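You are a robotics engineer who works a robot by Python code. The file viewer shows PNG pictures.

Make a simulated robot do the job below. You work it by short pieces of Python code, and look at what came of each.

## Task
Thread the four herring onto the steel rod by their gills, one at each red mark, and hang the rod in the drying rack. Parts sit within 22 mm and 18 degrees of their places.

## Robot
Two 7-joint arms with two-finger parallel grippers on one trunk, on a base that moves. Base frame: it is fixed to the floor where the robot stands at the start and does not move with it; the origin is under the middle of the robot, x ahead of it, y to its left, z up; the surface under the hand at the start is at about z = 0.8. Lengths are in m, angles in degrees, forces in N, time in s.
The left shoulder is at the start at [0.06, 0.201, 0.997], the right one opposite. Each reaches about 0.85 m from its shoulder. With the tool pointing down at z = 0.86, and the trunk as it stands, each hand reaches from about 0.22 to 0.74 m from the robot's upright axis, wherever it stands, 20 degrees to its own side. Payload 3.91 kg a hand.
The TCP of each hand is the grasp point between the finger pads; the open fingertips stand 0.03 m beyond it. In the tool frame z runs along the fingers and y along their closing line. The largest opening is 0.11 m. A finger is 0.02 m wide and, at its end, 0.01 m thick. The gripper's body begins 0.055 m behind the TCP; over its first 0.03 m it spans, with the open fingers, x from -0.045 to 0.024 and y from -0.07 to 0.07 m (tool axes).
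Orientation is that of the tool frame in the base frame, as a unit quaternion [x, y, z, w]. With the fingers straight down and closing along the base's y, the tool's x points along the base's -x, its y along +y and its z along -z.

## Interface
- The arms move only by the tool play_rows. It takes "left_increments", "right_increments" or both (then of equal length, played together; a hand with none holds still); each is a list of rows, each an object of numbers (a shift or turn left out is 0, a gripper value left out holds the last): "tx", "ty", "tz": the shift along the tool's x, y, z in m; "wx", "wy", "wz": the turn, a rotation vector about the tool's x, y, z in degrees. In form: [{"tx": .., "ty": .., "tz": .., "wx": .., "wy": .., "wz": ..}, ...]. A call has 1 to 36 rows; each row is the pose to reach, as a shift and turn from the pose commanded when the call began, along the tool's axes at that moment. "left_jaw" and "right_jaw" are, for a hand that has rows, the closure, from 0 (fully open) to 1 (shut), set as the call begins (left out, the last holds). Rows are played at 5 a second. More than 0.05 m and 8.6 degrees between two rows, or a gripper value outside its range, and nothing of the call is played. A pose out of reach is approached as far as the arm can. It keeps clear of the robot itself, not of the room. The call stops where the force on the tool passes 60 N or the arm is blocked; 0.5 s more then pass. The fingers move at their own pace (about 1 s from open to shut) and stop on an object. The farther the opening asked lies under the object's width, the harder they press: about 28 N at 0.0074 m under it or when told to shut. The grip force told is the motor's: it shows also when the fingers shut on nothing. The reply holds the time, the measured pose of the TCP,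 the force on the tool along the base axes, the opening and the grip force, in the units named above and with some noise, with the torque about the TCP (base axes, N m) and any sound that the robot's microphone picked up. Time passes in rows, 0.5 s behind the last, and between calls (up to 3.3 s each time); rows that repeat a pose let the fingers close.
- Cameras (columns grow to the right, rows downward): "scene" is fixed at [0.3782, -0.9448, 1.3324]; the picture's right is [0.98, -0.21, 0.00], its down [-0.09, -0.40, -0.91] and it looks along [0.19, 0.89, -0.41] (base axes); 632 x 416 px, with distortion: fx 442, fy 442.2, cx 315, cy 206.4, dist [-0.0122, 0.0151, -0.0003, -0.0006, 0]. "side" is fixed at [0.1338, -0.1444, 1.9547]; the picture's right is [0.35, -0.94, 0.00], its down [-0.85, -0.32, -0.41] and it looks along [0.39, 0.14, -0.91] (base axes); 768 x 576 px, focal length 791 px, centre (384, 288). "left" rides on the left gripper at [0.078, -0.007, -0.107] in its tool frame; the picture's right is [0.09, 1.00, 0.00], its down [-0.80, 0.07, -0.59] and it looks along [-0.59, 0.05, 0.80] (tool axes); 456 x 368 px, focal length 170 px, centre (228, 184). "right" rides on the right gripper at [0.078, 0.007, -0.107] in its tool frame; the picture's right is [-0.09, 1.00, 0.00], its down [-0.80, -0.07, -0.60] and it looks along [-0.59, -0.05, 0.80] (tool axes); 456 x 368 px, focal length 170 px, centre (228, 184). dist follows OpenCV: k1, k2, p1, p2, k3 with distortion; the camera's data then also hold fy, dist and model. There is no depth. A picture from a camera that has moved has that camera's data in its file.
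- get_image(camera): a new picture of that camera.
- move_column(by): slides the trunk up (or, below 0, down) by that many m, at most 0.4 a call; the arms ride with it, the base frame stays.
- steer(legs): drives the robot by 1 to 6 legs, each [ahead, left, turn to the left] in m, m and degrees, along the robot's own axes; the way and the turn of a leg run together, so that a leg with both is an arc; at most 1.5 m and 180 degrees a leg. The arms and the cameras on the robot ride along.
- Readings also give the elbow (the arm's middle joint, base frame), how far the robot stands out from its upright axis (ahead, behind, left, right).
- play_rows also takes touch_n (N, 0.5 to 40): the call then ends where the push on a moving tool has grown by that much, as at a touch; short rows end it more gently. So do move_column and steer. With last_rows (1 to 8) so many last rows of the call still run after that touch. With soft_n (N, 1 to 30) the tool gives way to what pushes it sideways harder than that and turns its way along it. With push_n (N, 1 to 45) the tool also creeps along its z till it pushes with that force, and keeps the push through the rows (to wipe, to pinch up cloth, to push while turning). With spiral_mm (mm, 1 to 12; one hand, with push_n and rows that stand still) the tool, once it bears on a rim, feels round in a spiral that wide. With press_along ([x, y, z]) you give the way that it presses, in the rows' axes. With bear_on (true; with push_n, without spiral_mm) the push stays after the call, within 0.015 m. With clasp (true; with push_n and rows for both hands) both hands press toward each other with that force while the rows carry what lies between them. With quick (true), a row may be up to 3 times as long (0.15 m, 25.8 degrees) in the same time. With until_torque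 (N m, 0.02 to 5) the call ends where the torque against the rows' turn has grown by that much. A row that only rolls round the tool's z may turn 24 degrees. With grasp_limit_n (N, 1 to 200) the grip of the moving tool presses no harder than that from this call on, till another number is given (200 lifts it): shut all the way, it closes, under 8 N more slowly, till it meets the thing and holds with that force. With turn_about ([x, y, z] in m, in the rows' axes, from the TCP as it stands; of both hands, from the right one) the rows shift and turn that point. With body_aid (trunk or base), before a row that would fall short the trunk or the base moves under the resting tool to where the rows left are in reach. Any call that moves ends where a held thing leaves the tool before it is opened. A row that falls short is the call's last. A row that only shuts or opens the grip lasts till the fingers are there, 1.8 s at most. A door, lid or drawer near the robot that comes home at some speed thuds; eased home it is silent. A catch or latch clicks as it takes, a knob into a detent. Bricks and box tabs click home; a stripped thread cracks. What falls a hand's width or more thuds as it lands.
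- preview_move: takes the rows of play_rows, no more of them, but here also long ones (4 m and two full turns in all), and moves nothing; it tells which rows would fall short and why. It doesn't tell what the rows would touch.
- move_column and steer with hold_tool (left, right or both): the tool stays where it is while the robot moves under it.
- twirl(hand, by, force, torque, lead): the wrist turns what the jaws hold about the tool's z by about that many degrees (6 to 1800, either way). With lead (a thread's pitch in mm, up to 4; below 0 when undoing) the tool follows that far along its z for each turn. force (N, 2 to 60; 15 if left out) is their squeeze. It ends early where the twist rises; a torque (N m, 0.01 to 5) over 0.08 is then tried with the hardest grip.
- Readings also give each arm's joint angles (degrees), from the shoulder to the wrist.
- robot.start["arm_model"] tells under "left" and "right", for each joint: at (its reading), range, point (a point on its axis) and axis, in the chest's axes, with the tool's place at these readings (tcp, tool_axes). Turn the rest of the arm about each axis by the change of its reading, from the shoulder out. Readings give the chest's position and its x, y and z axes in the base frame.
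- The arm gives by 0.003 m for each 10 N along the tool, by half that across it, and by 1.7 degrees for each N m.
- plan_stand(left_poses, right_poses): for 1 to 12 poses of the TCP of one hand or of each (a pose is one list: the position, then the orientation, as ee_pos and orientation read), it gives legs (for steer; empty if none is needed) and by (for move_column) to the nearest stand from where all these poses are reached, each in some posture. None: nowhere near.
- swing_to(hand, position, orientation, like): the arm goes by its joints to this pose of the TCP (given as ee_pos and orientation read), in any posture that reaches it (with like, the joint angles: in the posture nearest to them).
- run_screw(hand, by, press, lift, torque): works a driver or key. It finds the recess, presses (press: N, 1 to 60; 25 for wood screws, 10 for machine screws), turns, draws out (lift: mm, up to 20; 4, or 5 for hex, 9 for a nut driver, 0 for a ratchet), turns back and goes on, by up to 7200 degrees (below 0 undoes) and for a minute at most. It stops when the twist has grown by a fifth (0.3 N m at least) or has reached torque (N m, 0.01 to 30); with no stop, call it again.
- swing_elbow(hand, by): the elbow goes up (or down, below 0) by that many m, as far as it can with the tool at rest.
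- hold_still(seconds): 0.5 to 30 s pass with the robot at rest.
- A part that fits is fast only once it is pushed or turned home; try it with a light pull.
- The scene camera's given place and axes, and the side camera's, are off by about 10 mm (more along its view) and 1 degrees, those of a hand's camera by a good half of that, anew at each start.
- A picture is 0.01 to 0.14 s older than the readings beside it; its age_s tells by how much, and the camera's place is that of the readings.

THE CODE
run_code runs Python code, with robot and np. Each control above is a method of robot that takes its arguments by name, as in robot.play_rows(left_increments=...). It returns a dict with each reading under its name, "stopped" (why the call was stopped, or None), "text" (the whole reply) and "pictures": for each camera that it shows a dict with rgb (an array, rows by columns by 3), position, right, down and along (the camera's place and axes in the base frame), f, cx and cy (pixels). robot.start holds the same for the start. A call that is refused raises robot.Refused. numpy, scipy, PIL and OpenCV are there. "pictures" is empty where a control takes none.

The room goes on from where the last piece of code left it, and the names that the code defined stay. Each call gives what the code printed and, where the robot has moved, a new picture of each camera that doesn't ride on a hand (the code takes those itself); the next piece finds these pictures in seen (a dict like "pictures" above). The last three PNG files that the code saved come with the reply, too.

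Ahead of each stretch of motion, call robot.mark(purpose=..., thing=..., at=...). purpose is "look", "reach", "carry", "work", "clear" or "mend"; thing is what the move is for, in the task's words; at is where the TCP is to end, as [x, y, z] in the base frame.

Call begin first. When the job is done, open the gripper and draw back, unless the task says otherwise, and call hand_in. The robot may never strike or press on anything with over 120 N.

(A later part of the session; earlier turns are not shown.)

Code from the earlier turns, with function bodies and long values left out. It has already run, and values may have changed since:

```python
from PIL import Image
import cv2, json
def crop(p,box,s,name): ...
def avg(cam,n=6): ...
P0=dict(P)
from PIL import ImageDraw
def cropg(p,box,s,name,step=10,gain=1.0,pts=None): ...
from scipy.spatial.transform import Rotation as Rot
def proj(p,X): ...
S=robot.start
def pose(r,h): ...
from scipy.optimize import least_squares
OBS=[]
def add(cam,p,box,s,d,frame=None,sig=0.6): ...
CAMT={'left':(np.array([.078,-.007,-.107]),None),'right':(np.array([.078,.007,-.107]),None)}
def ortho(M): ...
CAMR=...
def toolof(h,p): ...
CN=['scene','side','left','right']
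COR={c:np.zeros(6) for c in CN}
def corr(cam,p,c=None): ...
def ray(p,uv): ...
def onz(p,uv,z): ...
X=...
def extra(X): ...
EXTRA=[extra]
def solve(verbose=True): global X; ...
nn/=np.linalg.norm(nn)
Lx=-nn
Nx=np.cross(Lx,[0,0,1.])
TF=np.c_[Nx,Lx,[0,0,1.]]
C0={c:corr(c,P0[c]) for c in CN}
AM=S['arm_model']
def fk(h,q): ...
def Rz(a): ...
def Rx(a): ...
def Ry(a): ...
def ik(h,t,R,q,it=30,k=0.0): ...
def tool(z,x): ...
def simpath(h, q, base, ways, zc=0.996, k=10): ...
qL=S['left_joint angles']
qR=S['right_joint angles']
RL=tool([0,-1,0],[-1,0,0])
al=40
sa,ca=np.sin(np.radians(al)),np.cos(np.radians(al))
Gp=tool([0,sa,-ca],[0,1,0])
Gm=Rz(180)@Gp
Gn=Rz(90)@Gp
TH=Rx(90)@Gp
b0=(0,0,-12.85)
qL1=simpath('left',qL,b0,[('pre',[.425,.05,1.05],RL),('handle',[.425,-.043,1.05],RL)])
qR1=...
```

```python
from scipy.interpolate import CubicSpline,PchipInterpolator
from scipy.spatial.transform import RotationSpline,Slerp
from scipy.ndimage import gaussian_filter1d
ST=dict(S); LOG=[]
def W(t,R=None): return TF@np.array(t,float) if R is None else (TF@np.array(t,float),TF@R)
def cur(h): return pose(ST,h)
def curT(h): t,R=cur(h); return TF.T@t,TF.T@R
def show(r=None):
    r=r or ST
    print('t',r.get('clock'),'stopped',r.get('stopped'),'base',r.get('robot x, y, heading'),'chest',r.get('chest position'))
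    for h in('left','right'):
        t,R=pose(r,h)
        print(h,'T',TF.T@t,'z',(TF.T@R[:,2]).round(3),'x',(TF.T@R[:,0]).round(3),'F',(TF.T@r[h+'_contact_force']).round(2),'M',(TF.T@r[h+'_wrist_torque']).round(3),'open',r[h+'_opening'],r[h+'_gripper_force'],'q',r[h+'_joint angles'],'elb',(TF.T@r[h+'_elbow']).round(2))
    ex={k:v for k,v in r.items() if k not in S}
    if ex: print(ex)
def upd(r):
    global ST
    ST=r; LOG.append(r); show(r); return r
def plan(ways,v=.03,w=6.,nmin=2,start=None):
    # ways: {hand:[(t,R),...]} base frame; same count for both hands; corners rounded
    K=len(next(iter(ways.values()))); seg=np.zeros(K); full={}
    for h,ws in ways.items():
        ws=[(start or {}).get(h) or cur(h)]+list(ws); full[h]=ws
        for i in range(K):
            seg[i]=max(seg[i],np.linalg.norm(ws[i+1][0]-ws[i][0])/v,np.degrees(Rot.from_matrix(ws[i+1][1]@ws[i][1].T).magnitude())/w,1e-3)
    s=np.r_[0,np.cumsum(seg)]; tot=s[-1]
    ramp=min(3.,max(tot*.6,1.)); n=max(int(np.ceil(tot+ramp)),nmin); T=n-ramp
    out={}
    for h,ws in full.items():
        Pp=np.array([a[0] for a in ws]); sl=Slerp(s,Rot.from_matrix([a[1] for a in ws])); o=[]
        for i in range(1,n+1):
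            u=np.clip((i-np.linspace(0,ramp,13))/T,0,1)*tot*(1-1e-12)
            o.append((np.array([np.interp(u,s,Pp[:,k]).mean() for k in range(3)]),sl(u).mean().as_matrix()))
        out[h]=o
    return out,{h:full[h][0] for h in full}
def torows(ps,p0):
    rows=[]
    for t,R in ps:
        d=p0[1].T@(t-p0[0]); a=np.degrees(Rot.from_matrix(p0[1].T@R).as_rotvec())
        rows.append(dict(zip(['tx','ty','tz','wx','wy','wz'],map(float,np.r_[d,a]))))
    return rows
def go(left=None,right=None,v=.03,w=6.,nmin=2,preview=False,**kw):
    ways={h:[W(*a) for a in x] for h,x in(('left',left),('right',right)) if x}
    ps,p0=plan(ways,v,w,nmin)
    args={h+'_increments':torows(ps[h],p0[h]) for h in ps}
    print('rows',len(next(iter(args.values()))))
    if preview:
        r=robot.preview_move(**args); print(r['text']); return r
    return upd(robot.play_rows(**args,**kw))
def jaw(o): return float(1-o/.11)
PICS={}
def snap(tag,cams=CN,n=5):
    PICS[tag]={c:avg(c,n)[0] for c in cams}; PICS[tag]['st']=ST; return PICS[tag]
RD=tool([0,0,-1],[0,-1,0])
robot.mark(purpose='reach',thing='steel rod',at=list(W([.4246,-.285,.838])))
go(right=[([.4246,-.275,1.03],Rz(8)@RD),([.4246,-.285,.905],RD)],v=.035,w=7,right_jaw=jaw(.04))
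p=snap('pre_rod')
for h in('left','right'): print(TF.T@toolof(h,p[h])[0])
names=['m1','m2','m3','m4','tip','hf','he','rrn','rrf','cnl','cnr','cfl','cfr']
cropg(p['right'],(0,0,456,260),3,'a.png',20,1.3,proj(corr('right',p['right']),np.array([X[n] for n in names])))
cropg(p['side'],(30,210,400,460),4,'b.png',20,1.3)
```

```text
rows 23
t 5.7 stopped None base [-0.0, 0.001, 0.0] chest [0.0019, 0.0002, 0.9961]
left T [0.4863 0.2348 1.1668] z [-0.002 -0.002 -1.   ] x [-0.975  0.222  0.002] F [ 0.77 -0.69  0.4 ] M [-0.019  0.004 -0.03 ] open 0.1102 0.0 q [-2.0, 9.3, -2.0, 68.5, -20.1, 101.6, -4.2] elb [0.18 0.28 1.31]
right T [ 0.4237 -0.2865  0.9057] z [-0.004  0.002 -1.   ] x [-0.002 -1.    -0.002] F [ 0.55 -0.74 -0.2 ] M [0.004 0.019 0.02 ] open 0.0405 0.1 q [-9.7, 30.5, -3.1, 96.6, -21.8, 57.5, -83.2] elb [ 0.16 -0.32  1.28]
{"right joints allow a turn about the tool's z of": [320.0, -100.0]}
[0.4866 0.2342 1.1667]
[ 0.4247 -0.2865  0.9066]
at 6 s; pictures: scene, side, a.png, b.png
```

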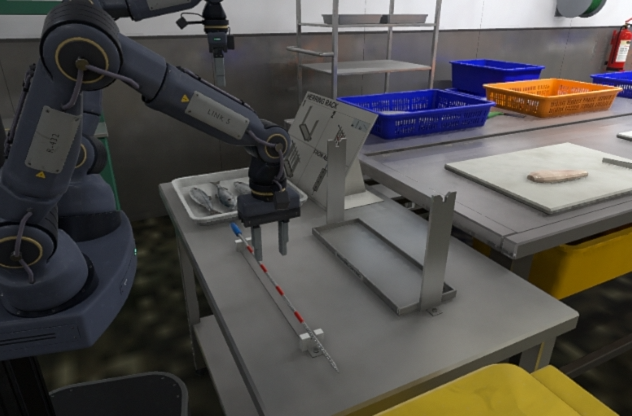

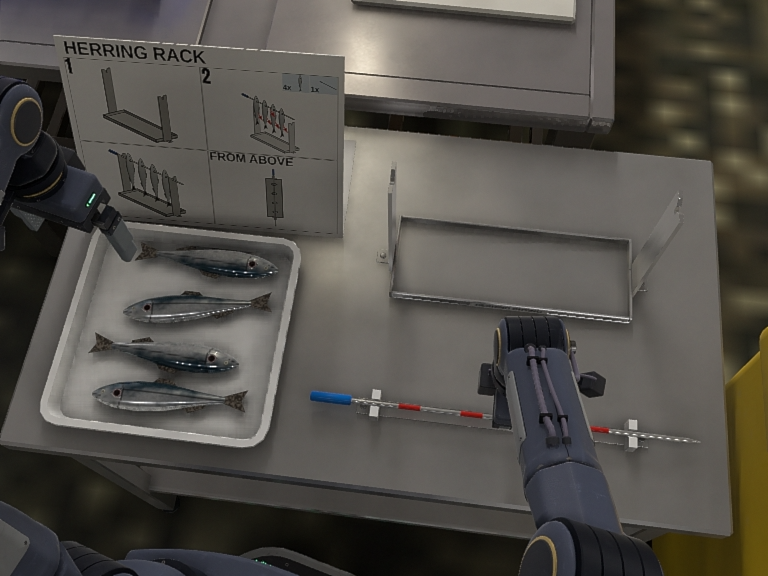

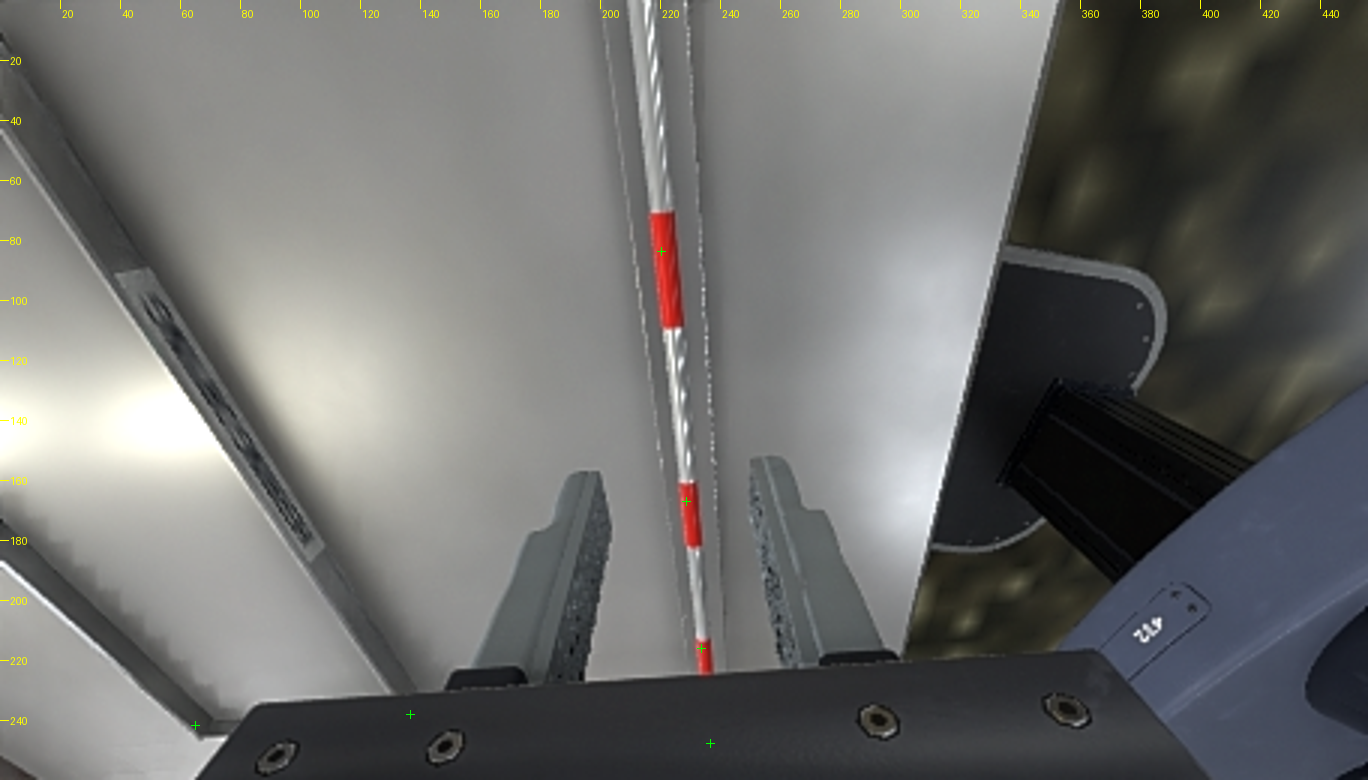

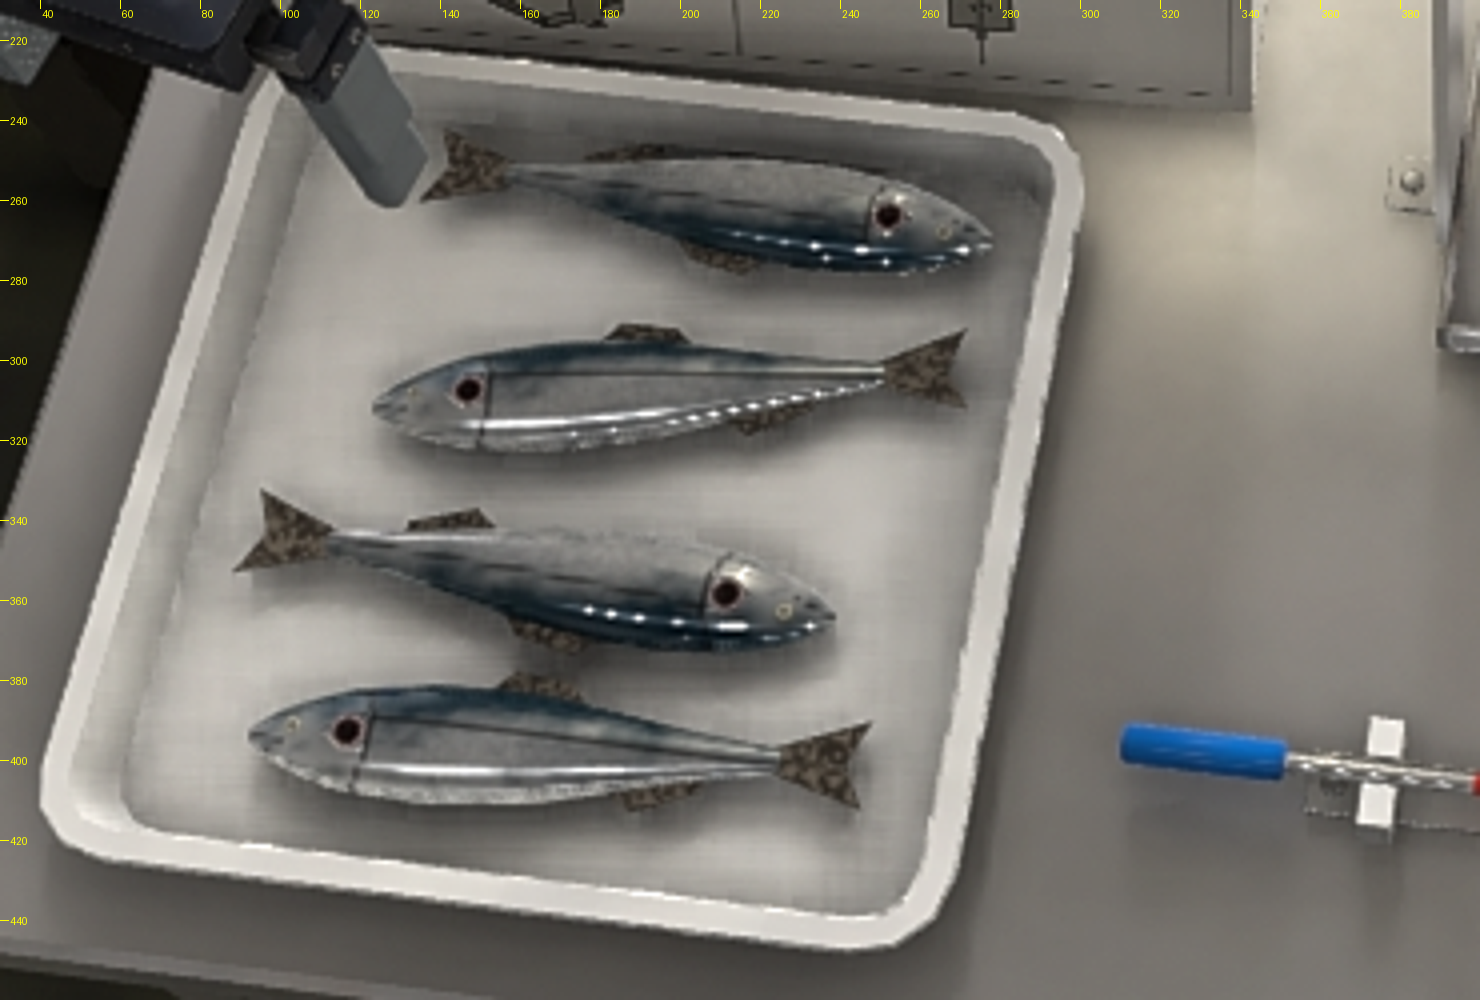

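```python
add('right',p['right'],(0,0),3,dict(m3=(668,271),m2=(691,513),cfl=(200,739)),sig=.8)
add('side',p['side'],(30,210),4,dict(n4=(992,241),n2=(836,616),d3=(966,328),v3=(966,407),hf=(1285,760),he=(1122,742),rlf=(1385,737),rln=(1377,804),h4=(889,215),d1=(872,721),v1=(860,809)))
solve(False)
def pX(*ns):
    for n in ns: print(n,TF.T@X[n])
pX('m1','m2','m3','m4','tip','hf','he','tnl','h1','h2','h3','h4','n1','n2','n3','n4','pln','plf','prn','prf')
print(toolof('left',P0['left'])[0],toolof('left',p['left'])[0])
print(ST['text'])
```

```text
res side d1 [ 2.5729 -1.3325]
res right cnl [0.2098 1.8048]
res right cfl [ 2.111  -0.1961]
res left cnl [-0.8259  1.9066]
cost 56.13674547900618
scene [10.9928  4.7001  5.8298] [0.1419 0.9094 0.4589] [3.0604 3.1171 3.1119] [0.1548 0.1661 0.2097]
side [ 5.0983 -2.6294 18.5758] [-0.1663 -0.5833  0.5556] [4.2512 5.2978 2.6244] [0.258  0.2062 0.1091]
left [-8.3699  7.4778  9.5285] [ 0.1224 -0.6943 -0.2345] [0.4482 1.1106 1.6634] [0.1899 0.1184 0.0949]
right [ 0.4979 -2.0219  8.2632] [-0.392   0.4708  0.4005] [0.2653 1.1032 1.6645] [0.1357 0.0837 0.102 ]
m1 [ 0.4225 -0.1568  0.8269]
m2 [ 0.4226 -0.2466  0.8269]
m3 [ 0.4226 -0.3362  0.8269]
m4 [ 0.4226 -0.4264  0.8269]
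tip [ 0.423  -0.5708  0.8266]
hf [ 0.4231 -0.0717  0.8269]
he [ 0.4227 -0.012   0.8268]
tnl [0.3078 0.4355 0.7974]
h1 [0.3922 0.2703 0.826 ]
h2 [0.4611 0.1436 0.8267]
h3 [0.5297 0.2596 0.8269]
h4 [0.6218 0.1137 0.8292]
n1 [0.3888 0.3104 0.8153]
n2 [0.4597 0.1037 0.817 ]
n3 [0.5213 0.2985 0.8163]
n4 [0.6222 0.0748 0.8129]
pln [ 0.6484 -0.1022  1.0385]
plf [ 0.6979 -0.1019  1.0384]
prn [ 0.6476 -0.481   1.0385]
prf [ 0.6976 -0.4818  1.0381]
[0.4224 0.337  1.1665] [0.4224 0.3366 1.1667]
clock: 5.7
left_ee_pos: [0.4219, 0.3371, 1.1668]
left_orientation: [0.0, 1.0, -0.001, -0.001]
left_contact_force: [0.9, -0.5, 0.4]
left_wrist_torque: [-0.02, 0.0, -0.03]
left_opening: 0.1102
left_gripper_force: 0.0
left_joint angles: [-2.0, 9.3, -2.0, 68.5, -20.1, 101.6, -4.2]
left_elbow: [0.1126, 0.3124, 1.3089]
right_ee_pos: [0.4768, -0.1851, 0.9057]
right_orientation: [0.781, -0.624, -0.002, 0.001]
right_contact_force: [0.7, -0.6, -0.2]
right_wrist_torque: [0.0, 0.02, 0.02]
right_opening: 0.0405
right_gripper_force: 0.1
right_joint angles: [-9.7, 30.5, -3.1, 96.6, -21.8, 57.5, -83.2]
right_elbow: [0.2283, -0.2729, 1.2809]
right joints allow a turn about the tool's z of: [320.0, -100.0]
trunk travel left (down, up): [-0.441, 0.149]
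robot x, y, heading: [-0.0, 0.001, 0.0]
stands out: [0.538, 0.287, 0.407, 0.339]
chest position: [0.0019, 0.0002, 0.9961]
chest axes: [[1.0, 0.0, -0.0017], [0.0, 1.0, -0.0003], [0.0017, 0.0003, 1.0]]
at 6 s; pictures: none, as the robot has not moved
```

```python
robot.mark(purpose='reach',thing='steel rod',at=list(W([.4222,-.283,.842])))
go(right=[([.4222,-.283,.842],RD)],v=.025)
def grip(h,o,**kw): return upd(robot.play_rows(**{h+'_increments':[{}],h+'_jaw':jaw(o)},**kw))
grip('right',0)
p=snap('rod_grip',['right'])
cropg(p['right'],(120,0,340,240),4,'a.png',20,1.3)
```

```text
rows 5
t 6.9 stopped None base [-0.0, 0.001, 0.0] chest [0.0025, 0.001, 0.9961]
left T [0.4864 0.2348 1.1668] z [-0.002 -0.002 -1.   ] x [-0.975  0.222  0.002] F [-0.04 -0.19 -0.1 ] M [-0.002 -0.01   0.   ] open 0.1102 0.0 q [-2.0, 9.2, -2.0, 68.5, -20.1, 101.6, -4.2] elb [0.18 0.28 1.31]
right T [ 0.4233 -0.281   0.8418] z [-0.    -0.003 -1.   ] x [-0.    -1.     0.003] F [0.24 0.15 0.2 ] M [-0.017  0.014  0.   ] open 0.0405 0.1 q [-9.7, 37.0, -5.9, 100.5, -23.1, 46.5, -81.5] elb [ 0.2  -0.31  1.26]
{"right joints allow a turn about the tool's z of": [320.0, -110.0]}
t 7.9 stopped None base [-0.0, 0.001, 0.0] chest [0.0024, 0.001, 0.9961]
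left T [0.4864 0.2348 1.1667] z [-0.002 -0.002 -1.   ] x [-0.975  0.222  0.002] F [0.11 0.49 0.2 ] M [ 0.021  0.047 -0.02 ] open 0.1102 0.0 q [-2.0, 9.3, -2.0, 68.5, -20.1, 101.6, -4.2] elb [0.18 0.28 1.31]
right T [ 0.423  -0.2808  0.8414] z [-0.002 -0.004 -1.   ] x [-0.    -1.     0.004] F [ 0.28  0.35 -0.2 ] M [-0.031 -0.044  0.01 ] open 0.0062 27.9 q [-9.6, 37.2, -5.9, 100.3, -23.1, 46.6, -81.6] elb [ 0.2  -0.31  1.26]
{'left_mean force': [-0.35, -0.31, -0.18], 'right_mean force': [0.0, -0.15, 0.04], "right joints allow a turn about the tool's z of": [320.0, -110.0]}
at 8 s; pictures: scene, side, a.png
```

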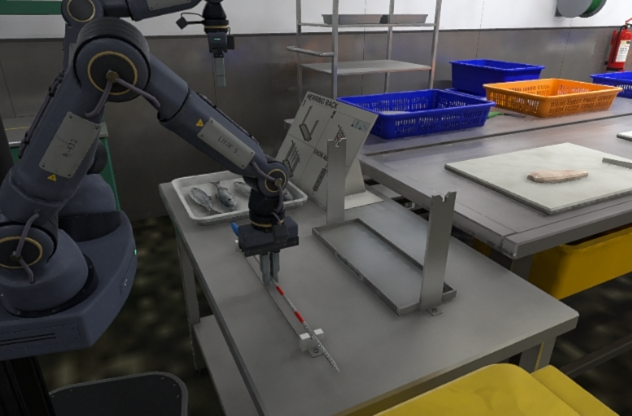

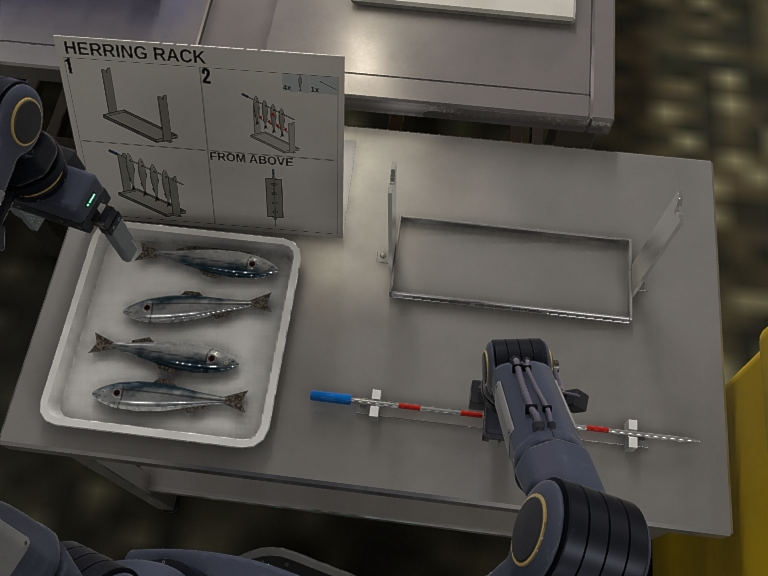

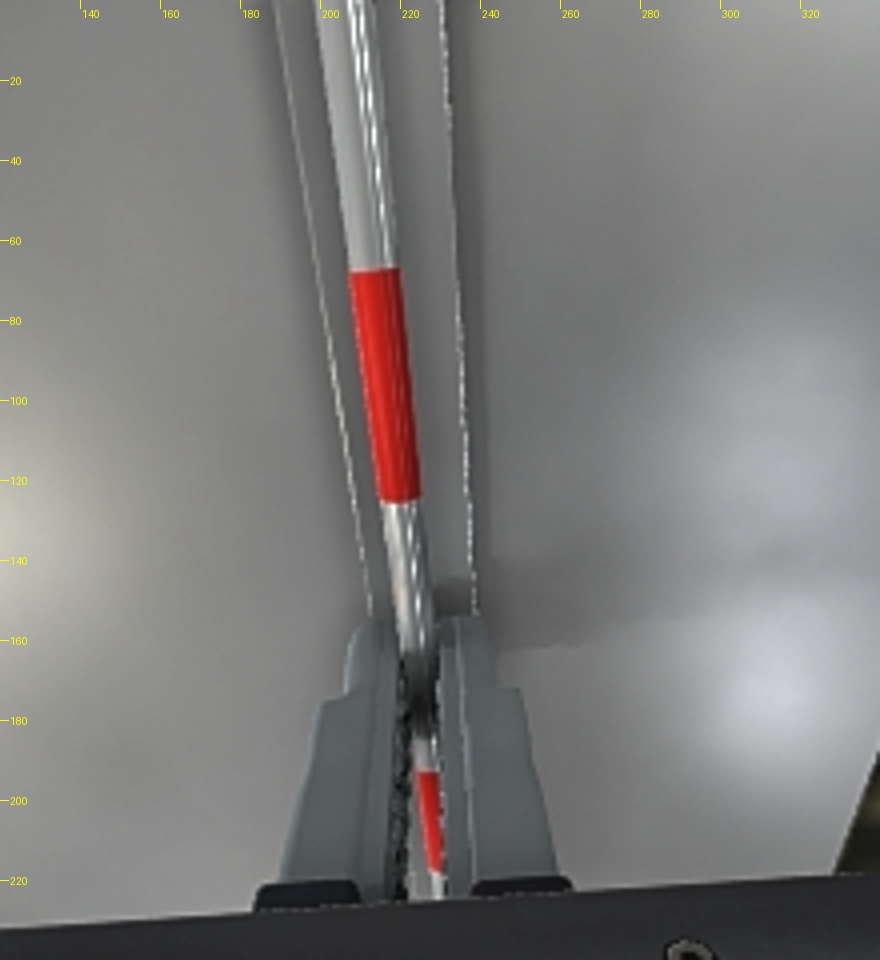

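```python
def meanpose(ps): return np.mean([a[0] for a in ps],0),Rot.from_matrix([a[1] for a in ps]).mean().as_matrix()
CMD={'left':meanpose([pose(r,'left') for r in [S]+LOG]),'right':meanpose([pose(r,'right') for r in LOG[-2:]]+[toolof('right',p['right'])])}
def cmdT(h): return TF.T@CMD[h][0],TF.T@CMD[h][1]
def go(left=None,right=None,v=.03,w=6.,nmin=2,preview=False,**kw):
    ways={h:[W(*a) for a in x] for h,x in(('left',left),('right',right)) if x}
    ps,p0=plan(ways,v,w,nmin,start=CMD)
    args={h+'_increments':torows(ps[h],p0[h]) for h in ps}
    print('rows',len(next(iter(args.values()))))
    if preview:
        r=robot.preview_move(**args); print(r['text']); return r
    r=upd(robot.play_rows(**args,**kw))
    for h in ps:
        CMD[h]=ps[h][-1] if not r['stopped'] else pose(r,h)
    dev(); return r
def dev():
    for h in CMD:
        t,R=cur(h); print(' dev',h,(TF.T@(t-CMD[h][0])*1000).round(1),np.degrees(TF.T@Rot.from_matrix(R@CMD[h][1].T).as_rotvec()).round(2))
t0,R0=cmdT('right'); print(t0)
RODR={n:CMD['right'][1].T@(X[n]-CMD['right'][0]) for n in['he','hf','m1','m2','m3','m4','tip']}
tgt=t0+[0,.06,.26]
robot.mark(purpose='carry',thing='steel rod',at=list(W(tgt)))
tl,Rl=cmdT('left')
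def mid(Ra,Rb,f): return Rot.from_rotvec(Rot.from_matrix(Rb@Ra.T).as_rotvec()*f).as_matrix()@Ra
lt=np.array([.4227,.11,1.087])
go(right=[(t0+[0,0,.06],R0),(tgt,R0)],left=[(tl+(lt-tl)*.25,mid(Rl,RL,.25)),(lt,RL)],w=7,left_jaw=jaw(.05))
p=snap('handover')
t,R=cur('right'); Q=np.array([t+R@v for v in RODR.values()])
cropg(p['left'],(100,60,380,240),5,'a.png',20,1.3,proj(corr('left',p['left']),Q))
cropg(p['side'],(80,200,720,420),2,'b.png',20,1.3,proj(corr('side',p['side']),Q))
cropg(p['scene'],(160,40,400,260),5,'c.png',20,1.3,proj(corr('scene',p['scene']),Q))
```

```text
[ 0.4233 -0.2805  0.8415]
rows 16
t 12.3 stopped None base [-0.0, 0.001, 0.0] chest [0.0023, 0.0012, 0.9961]
left T [0.423  0.1078 1.0887] z [-0.002 -1.    -0.002] x [-1.     0.002  0.001] F [-0.58  0.13 -0.4 ] M [-0.022 -0.005  0.03 ] open 0.0497 0.0 q [20.0, 10.9, -9.9, 113.9, 66.3, 92.3, -42.8] elb [0.19 0.3  1.3 ]
right T [ 0.4238 -0.2226  1.1037] z [ 0.002 -0.003 -1.   ] x [-0.    -1.     0.003] F [-0.63 -0.98 -1.1 ] M [-0.073 -0.004  0.   ] open 0.0062 28.0 q [-23.4, 22.5, 1.5, 75.7, -18.8, 90.3, -76.8] elb [ 0.12 -0.3   1.31]
{"left joints allow a turn about the tool's z of": [130.0, -210.0], "right joints allow a turn about the tool's z of": [300.0, -100.0]}
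 dev left [ 0.3 -2.2  1.7] [ 0.09  0.07 -0.1 ]
 dev right [ 0.6 -2.2  2.2] [-0.   -0.19  0.  ]
at 12 s; pictures: scene, side, a.png, b.png, c.png
```

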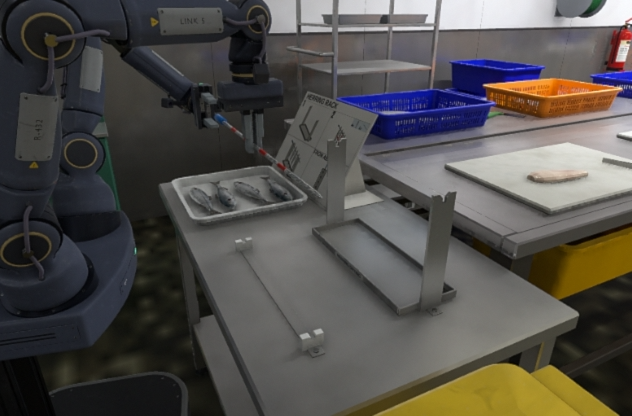

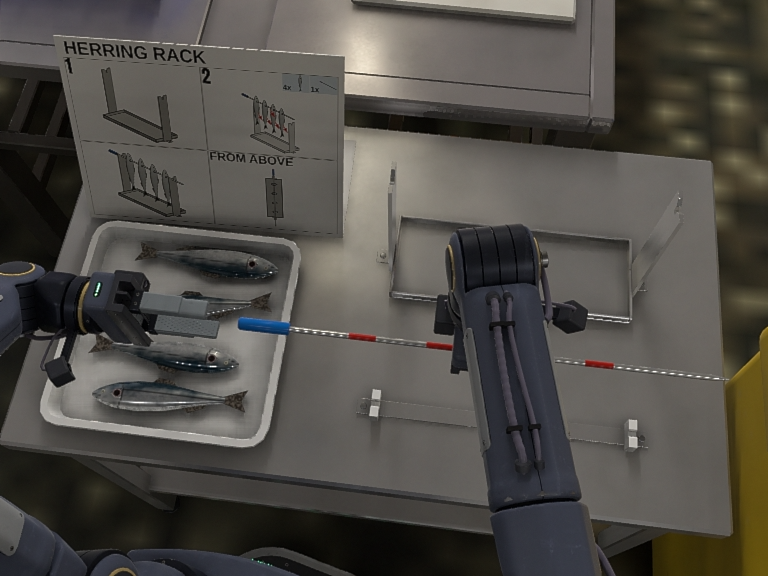

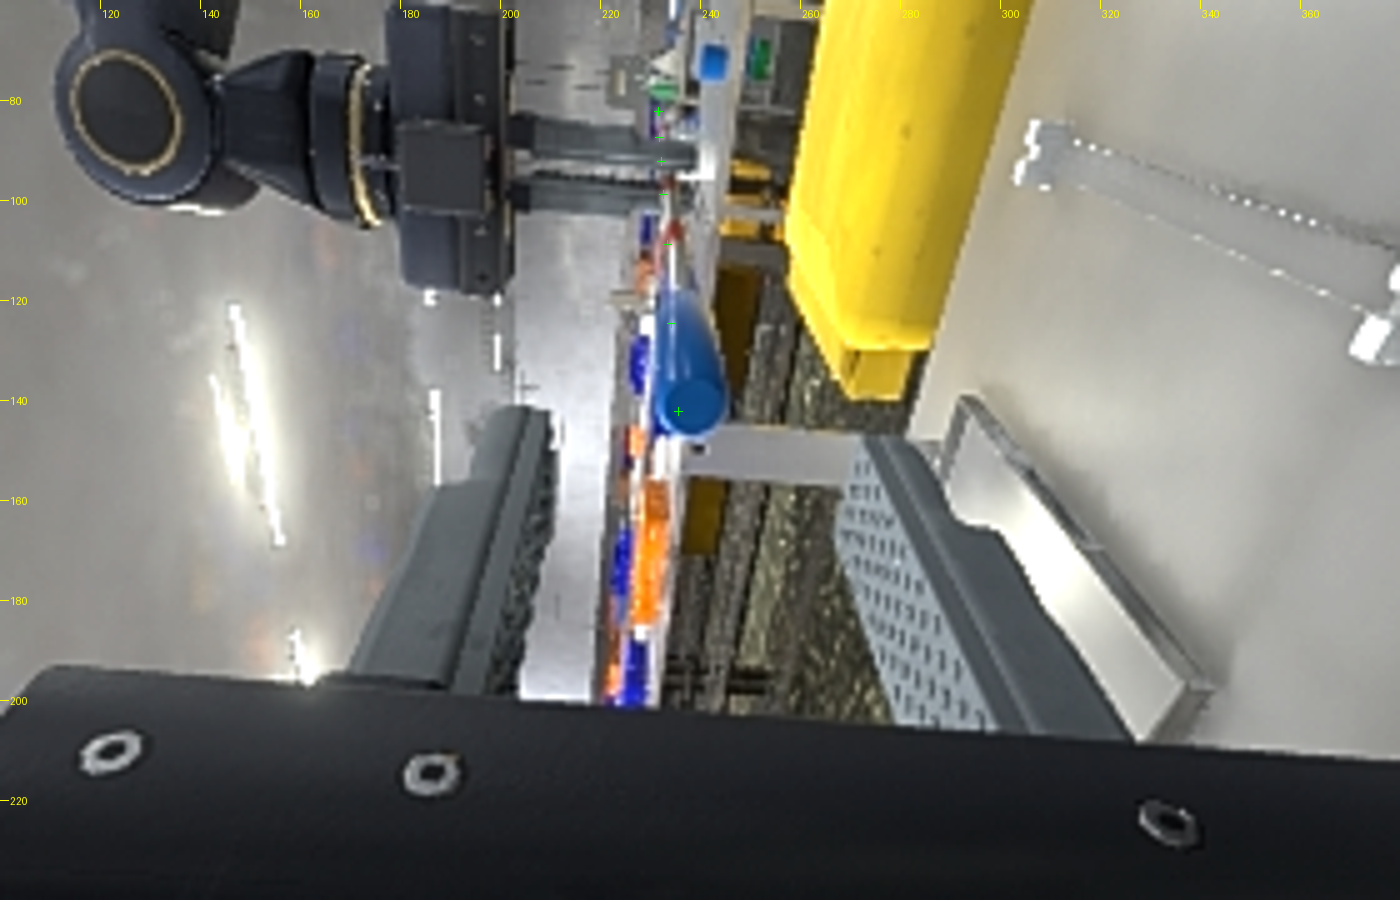

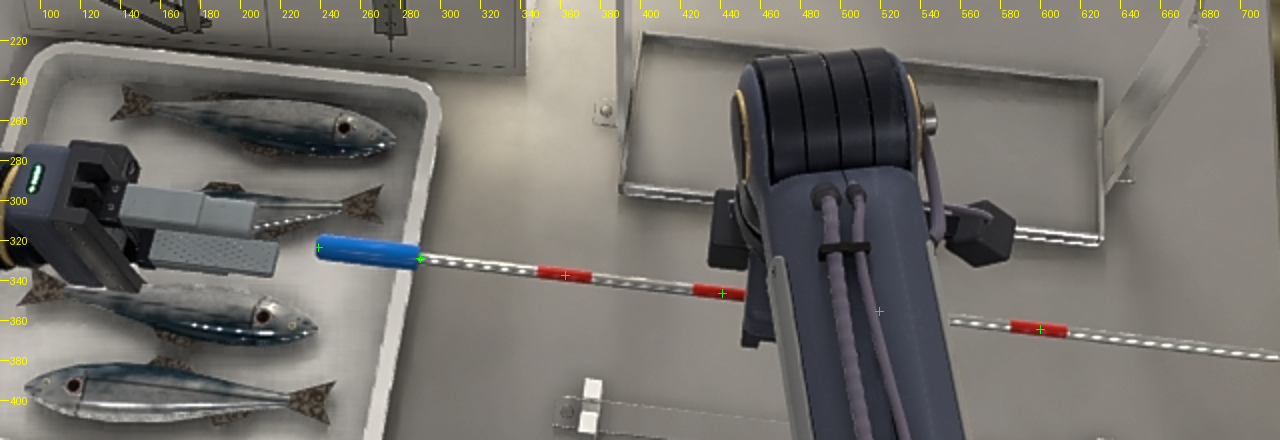

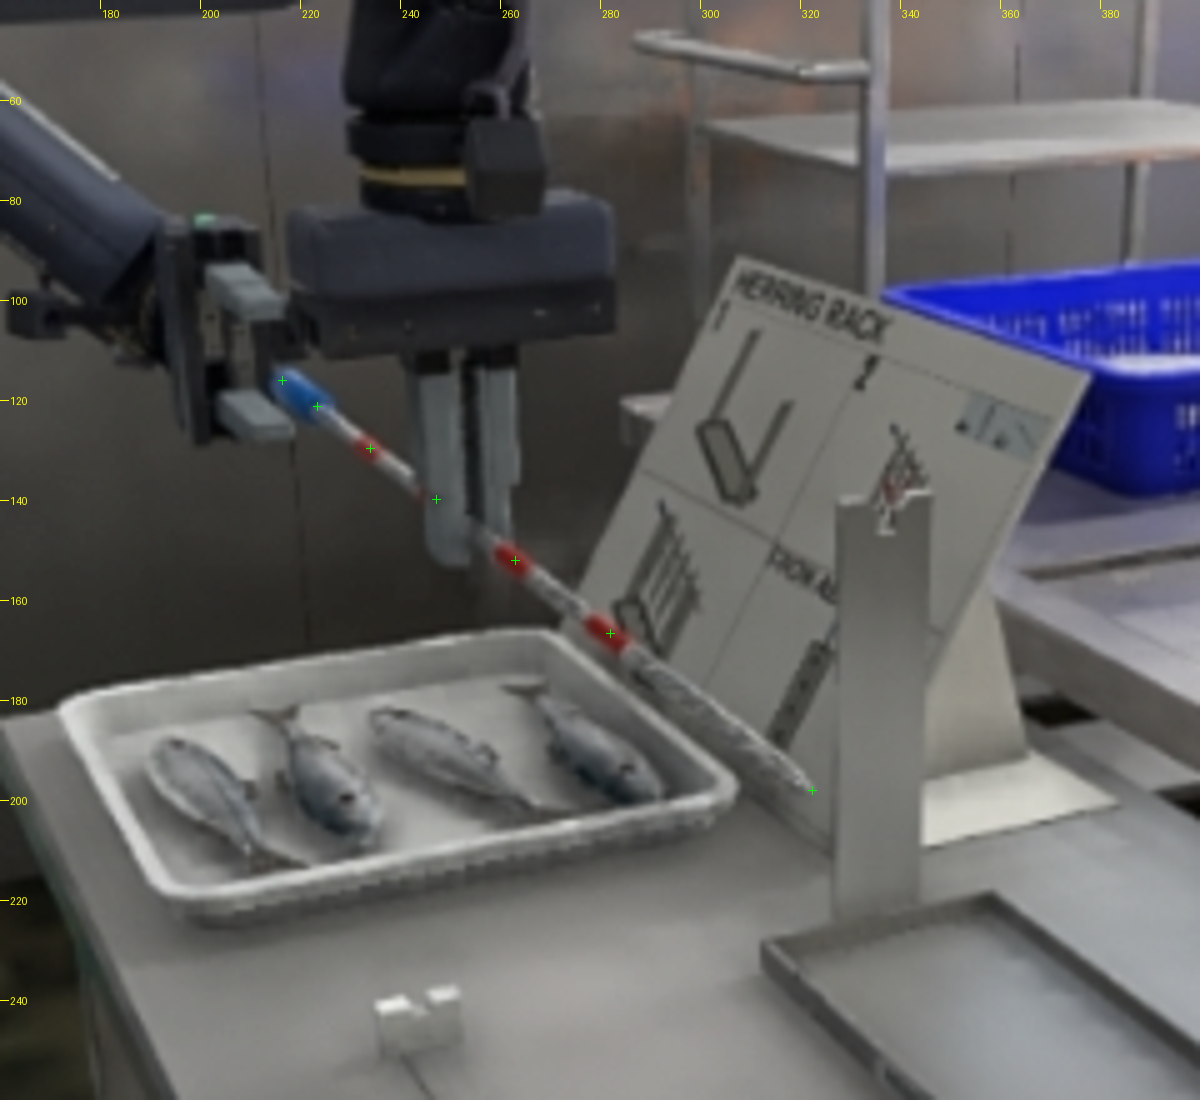

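```python
ta,Ra=meanpose([pose(r,'right') for r in LOG[-3:-1]]+[toolof('right',PICS['rod_grip']['right'])])
tb,Rb=meanpose([cur('right'),toolof('right',p['right'])])
fr=(tb-Rb@Ra.T@ta,Rb@Ra.T)
add('left',p['left'],(100,60),5,dict(he=(693,406),m1=(674,233)),fr,1.0)
add('left',p['left'],(100,60),5,dict(cnr=(963,396),cnl=(1199,683),rrn=(1034,135),rrf=(1022,172),rlf=(1364,338)),None,1.0)
add('side',p['side'],(80,200),2,dict(he=(317.5,247),hf=(420,257),m1=(564.5,274),m4=(1039,329.5)),fr,1.0)
add('scene',p['scene'],(160,40),5,dict(m1=(368,448),m3=(513,560),m4=(606,633),tip=(811,790)),fr,1.0)
solve(False)
pX('m1','m4','tip','hf','he','tnl','h1','h2','h3','h4','pln','plf','prn','prf')
tl,Rl=meanpose([cur('left'),toolof('left',p['left'])])
for n in['he','hf','m1','tip']: print(n,Rl.T@(fr[0]+fr[1]@X[n]-tl))
print(proj(corr('left',p['left']),fr[0]+fr[1]@X['he']))
print(TF.T@toolof('left',p['left'])[0],TF.T@toolof('right',p['right'])[0])
```

```text
res side d1 [ 2.5458 -1.3645]
res right cnl [0.1585 1.6996]
res right cfl [ 2.1316 -0.1066]
res left cnl [-0.8546  1.682 ]
res right cfl [-0.0099 -1.6869]
res left m1 [-0.5151  2.0527]
cost 64.78313633101531
scene [10.33    5.9029  6.4823] [0.1085 0.9341 0.5762] [2.1389 2.1873 2.1584] [0.1231 0.1161 0.1343]
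side [ 6.4194  0.142  19.595 ] [-0.0876 -0.6302  0.6304] [2.4921 2.6231 1.7583] [0.1283 0.1182 0.0779]
left [-8.5843  7.4289 10.5676] [ 0.1946 -0.7147 -0.1535] [0.4373 0.7331 0.818 ] [0.1279 0.0868 0.0782]
right [ 0.7491 -2.161   9.2751] [-0.2826  0.4074  0.4396] [0.2539 0.7696 0.8338] [0.1092 0.0685 0.0829]
m1 [ 0.4218 -0.157   0.8253]
m4 [ 0.4215 -0.4264  0.8253]
tip [ 0.4219 -0.5709  0.825 ]
hf [ 0.4228 -0.0721  0.8253]
he [ 0.422  -0.0124  0.825 ]
tnl [0.308  0.4361 0.7957]
h1 [0.3922 0.2704 0.8243]
h2 [0.461  0.1435 0.8251]
h3 [0.5298 0.2596 0.8252]
h4 [0.6216 0.1134 0.8277]
pln [ 0.648  -0.1029  1.0366]
plf [ 0.6975 -0.1026  1.0365]
prn [ 0.6466 -0.4818  1.0366]
prf [ 0.6966 -0.4827  1.0362]
he [-0.0012 -0.0001  0.0623]
hf [-0.002  -0.0005  0.122 ]
m1 [-0.0012 -0.0005  0.2069]
tip [-0.002  -0.0006  0.6208]
[[237.3051 142.0443]]
[0.4204 0.1083 1.0863] [ 0.4242 -0.222   1.1041]
at 12 s; pictures: none, as the robot has not moved
```

```python
tl,Rl=cmdT('left'); tg=tl+Rl@[-.0005,.001,.094]
robot.mark(purpose='reach',thing='handle of the steel rod',at=list(W(tg)))
go(left=[(tg,Rl)],v=.025)
grip('left',0); dev()
p=snap('handover2',['left','side'])
cropg(p['left'],(100,60,380,240),4,'a.png',20,1.3)
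cropg(p['side'],(130,240,480,400),4,'b.png',20,1.3)
```

```text
rows 7
t 14.2 stopped None base [-0.0, 0.001, 0.0] chest [0.0023, 0.001, 0.9961]
left T [0.4213 0.0162 1.0853] z [-0.002 -1.    -0.002] x [-1.     0.002  0.001] F [-0.35  0.28 -0.1 ] M [-0.019  0.004  0.02 ] open 0.0497 0.1 q [10.7, 13.0, -2.9, 118.8, 75.7, 77.4, -44.8] elb [0.21 0.29 1.3 ]
right T [ 0.4237 -0.2228  1.1037] z [ 0.002 -0.003 -1.   ] x [-0.    -1.     0.003] F [-0.31 -0.03 -1.7 ] M [-0.078  0.018  0.01 ] open 0.0062 28.3 q [-23.4, 22.5, 1.5, 75.7, -18.8, 90.3, -76.8] elb [ 0.12 -0.3   1.31]
{"left joints allow a turn about the tool's z of": [120.0, -210.0]}
 dev left [-1.9  0.2 -0.7] [ 0.09  0.07 -0.1 ]
 dev right [ 0.4 -2.3  2.2] [-0.   -0.19  0.  ]
t 15.1 stopped None base [-0.0, 0.001, 0.0] chest [0.0023, 0.001, 0.9961]
left T [0.4215 0.0166 1.0846] z [-0.    -1.     0.002] x [-1.     0.     0.003] F [-0.31 -1.36  0.5 ] M [-0.063 -0.006  0.02 ] open 0.0145 28.0 q [10.7, 13.0, -2.8, 118.8, 75.8, 77.6, -44.9] elb [0.21 0.29 1.3 ]
right T [ 0.4237 -0.2227  1.1036] z [ 0.  0. -1.] x [-0. -1.  0.] F [-0.95  0.32 -2.4 ] M [-0.107  0.024 -0.01 ] open 0.0062 27.5 q [-23.3, 22.5, 1.5, 75.7, -18.8, 90.3, -76.8] elb [ 0.12 -0.3   1.31]
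{'left_mean force': [-0.01, -0.43, 0.11], 'right_mean force': [0.24, 0.44, -1.76], "left joints allow a turn about the tool's z of": [120.0, -210.0]}
 dev left [-1.7  0.6 -1.4] [-0.14  0.18 -0.02]
 dev right [ 0.4 -2.2  2.1] [ 0.18 -0.05  0.  ]
at 15 s; pictures: scene, side, a.png, b.png
```

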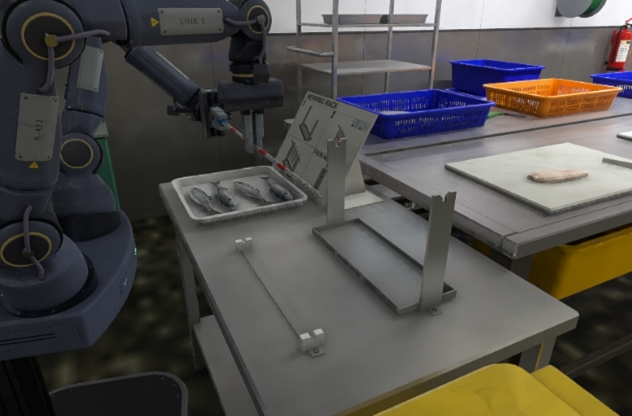

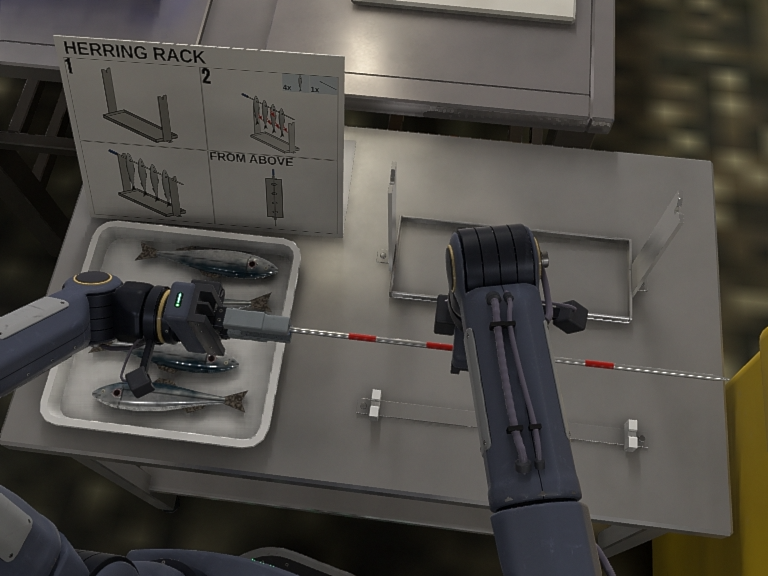

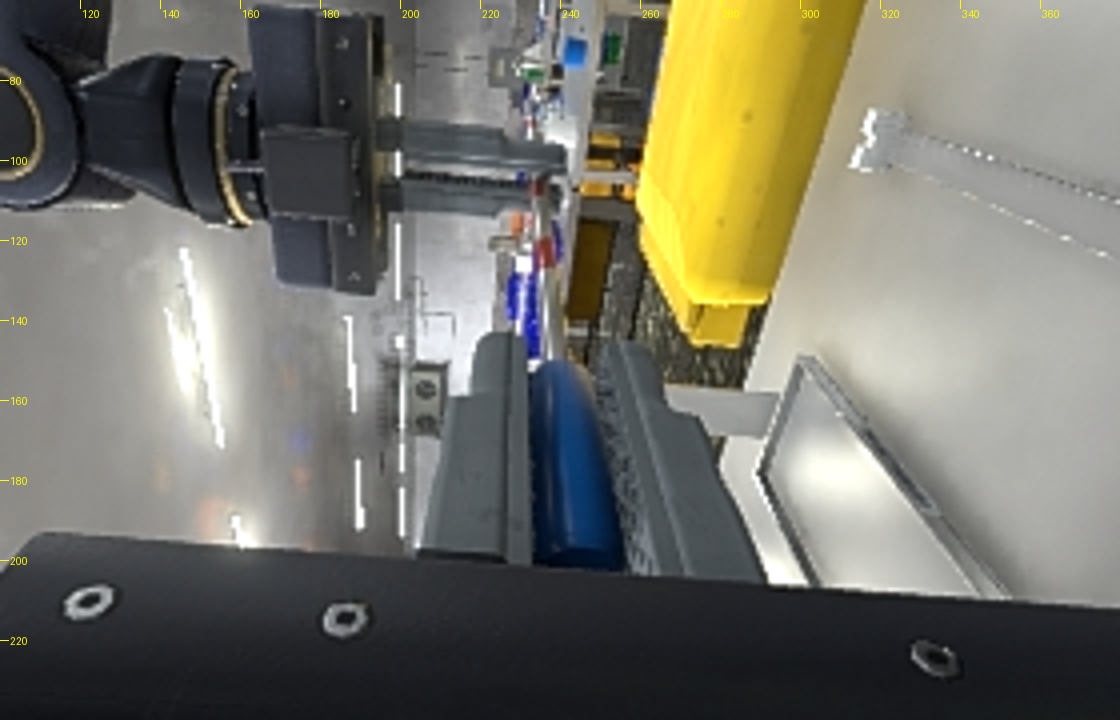

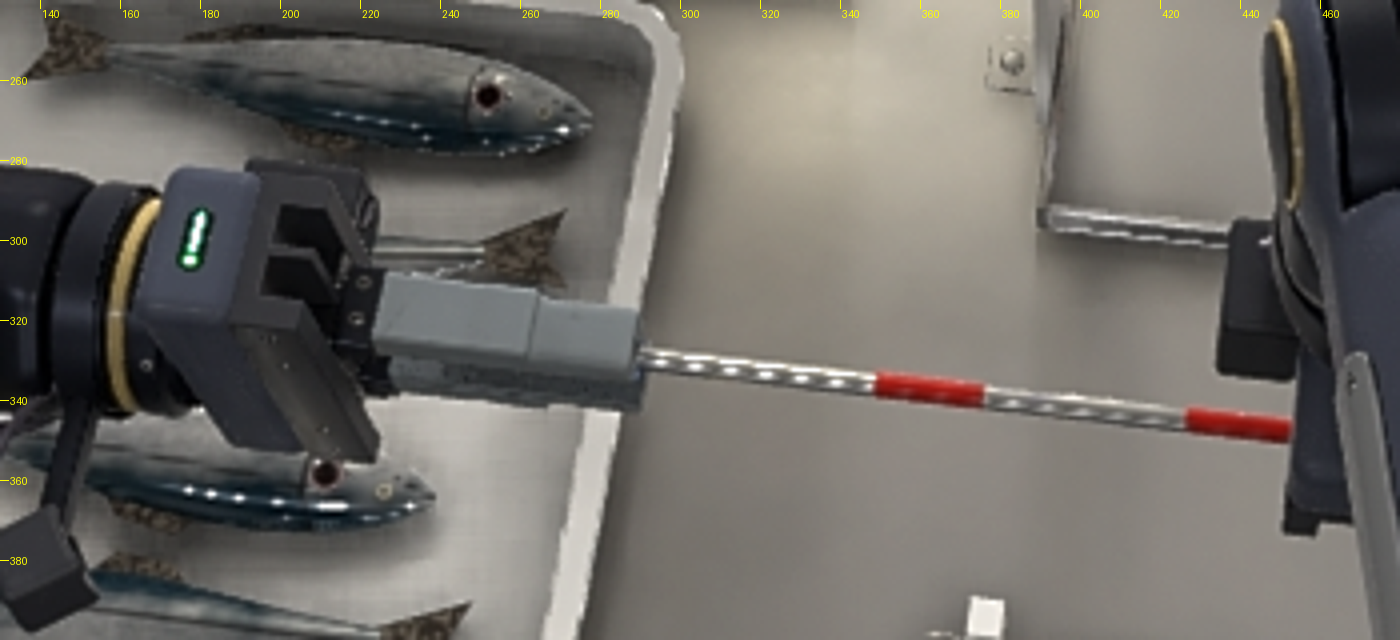

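```python
def orthoimg(cam,p,z,n0,n1,l0,l1,res=.0005,gain=1.3,grid=.02):
    ns=np.arange(n1,n0,-res); ls=np.arange(l1,l0,-res)
    G=np.stack([*np.meshgrid(ns,ls,indexing='ij'),np.full((len(ns),len(ls)),z)],-1)
    uv=proj(corr(cam,p),G.reshape(-1,3)@TF.T).reshape(len(ns),len(ls),2).astype(np.float32)-.5
    a=cv2.remap(p['rgb'],uv[...,0],uv[...,1],cv2.INTER_CUBIC)
    im=Image.fromarray(np.clip(a*gain,0,255).astype(np.uint8)); d=ImageDraw.Draw(im)
    for n in np.arange(np.ceil(n0/grid)*grid,n1,grid):
        y=(n1-n)/res; d.line([(0,y),(8,y)],fill=(255,255,0)); d.text((10,y-5),'%.2f'%n,fill=(255,0,0))
    for l in np.arange(np.ceil(l0/grid)*grid,l1,grid):
        x=(l1-l)/res; d.line([(x,0),(x,8)],fill=(255,255,0)); d.text((x-10,10),'%.2f'%l,fill=(255,0,0))
    return im
def hcat(ims,name):
    o=Image.new('RGB',(sum(i.width for i in ims),max(i.height for i in ims)));x=0
    for i in ims: o.paste(i,(x,0));x+=i.width
    o.save(name)
ps=PICS['pre_rod']
for z,nm in((.799,'a.png'),(.814,'b.png'),(.83,'c.png')):
    hcat([orthoimg('side',ps['side'],z,.3,.72,.02,.40),orthoimg('left',ps['left'],z,.3,.72,.02,.40,gain=1.1)],nm)
```

```text
at 15 s; pictures: a.png, b.png, c.png
```

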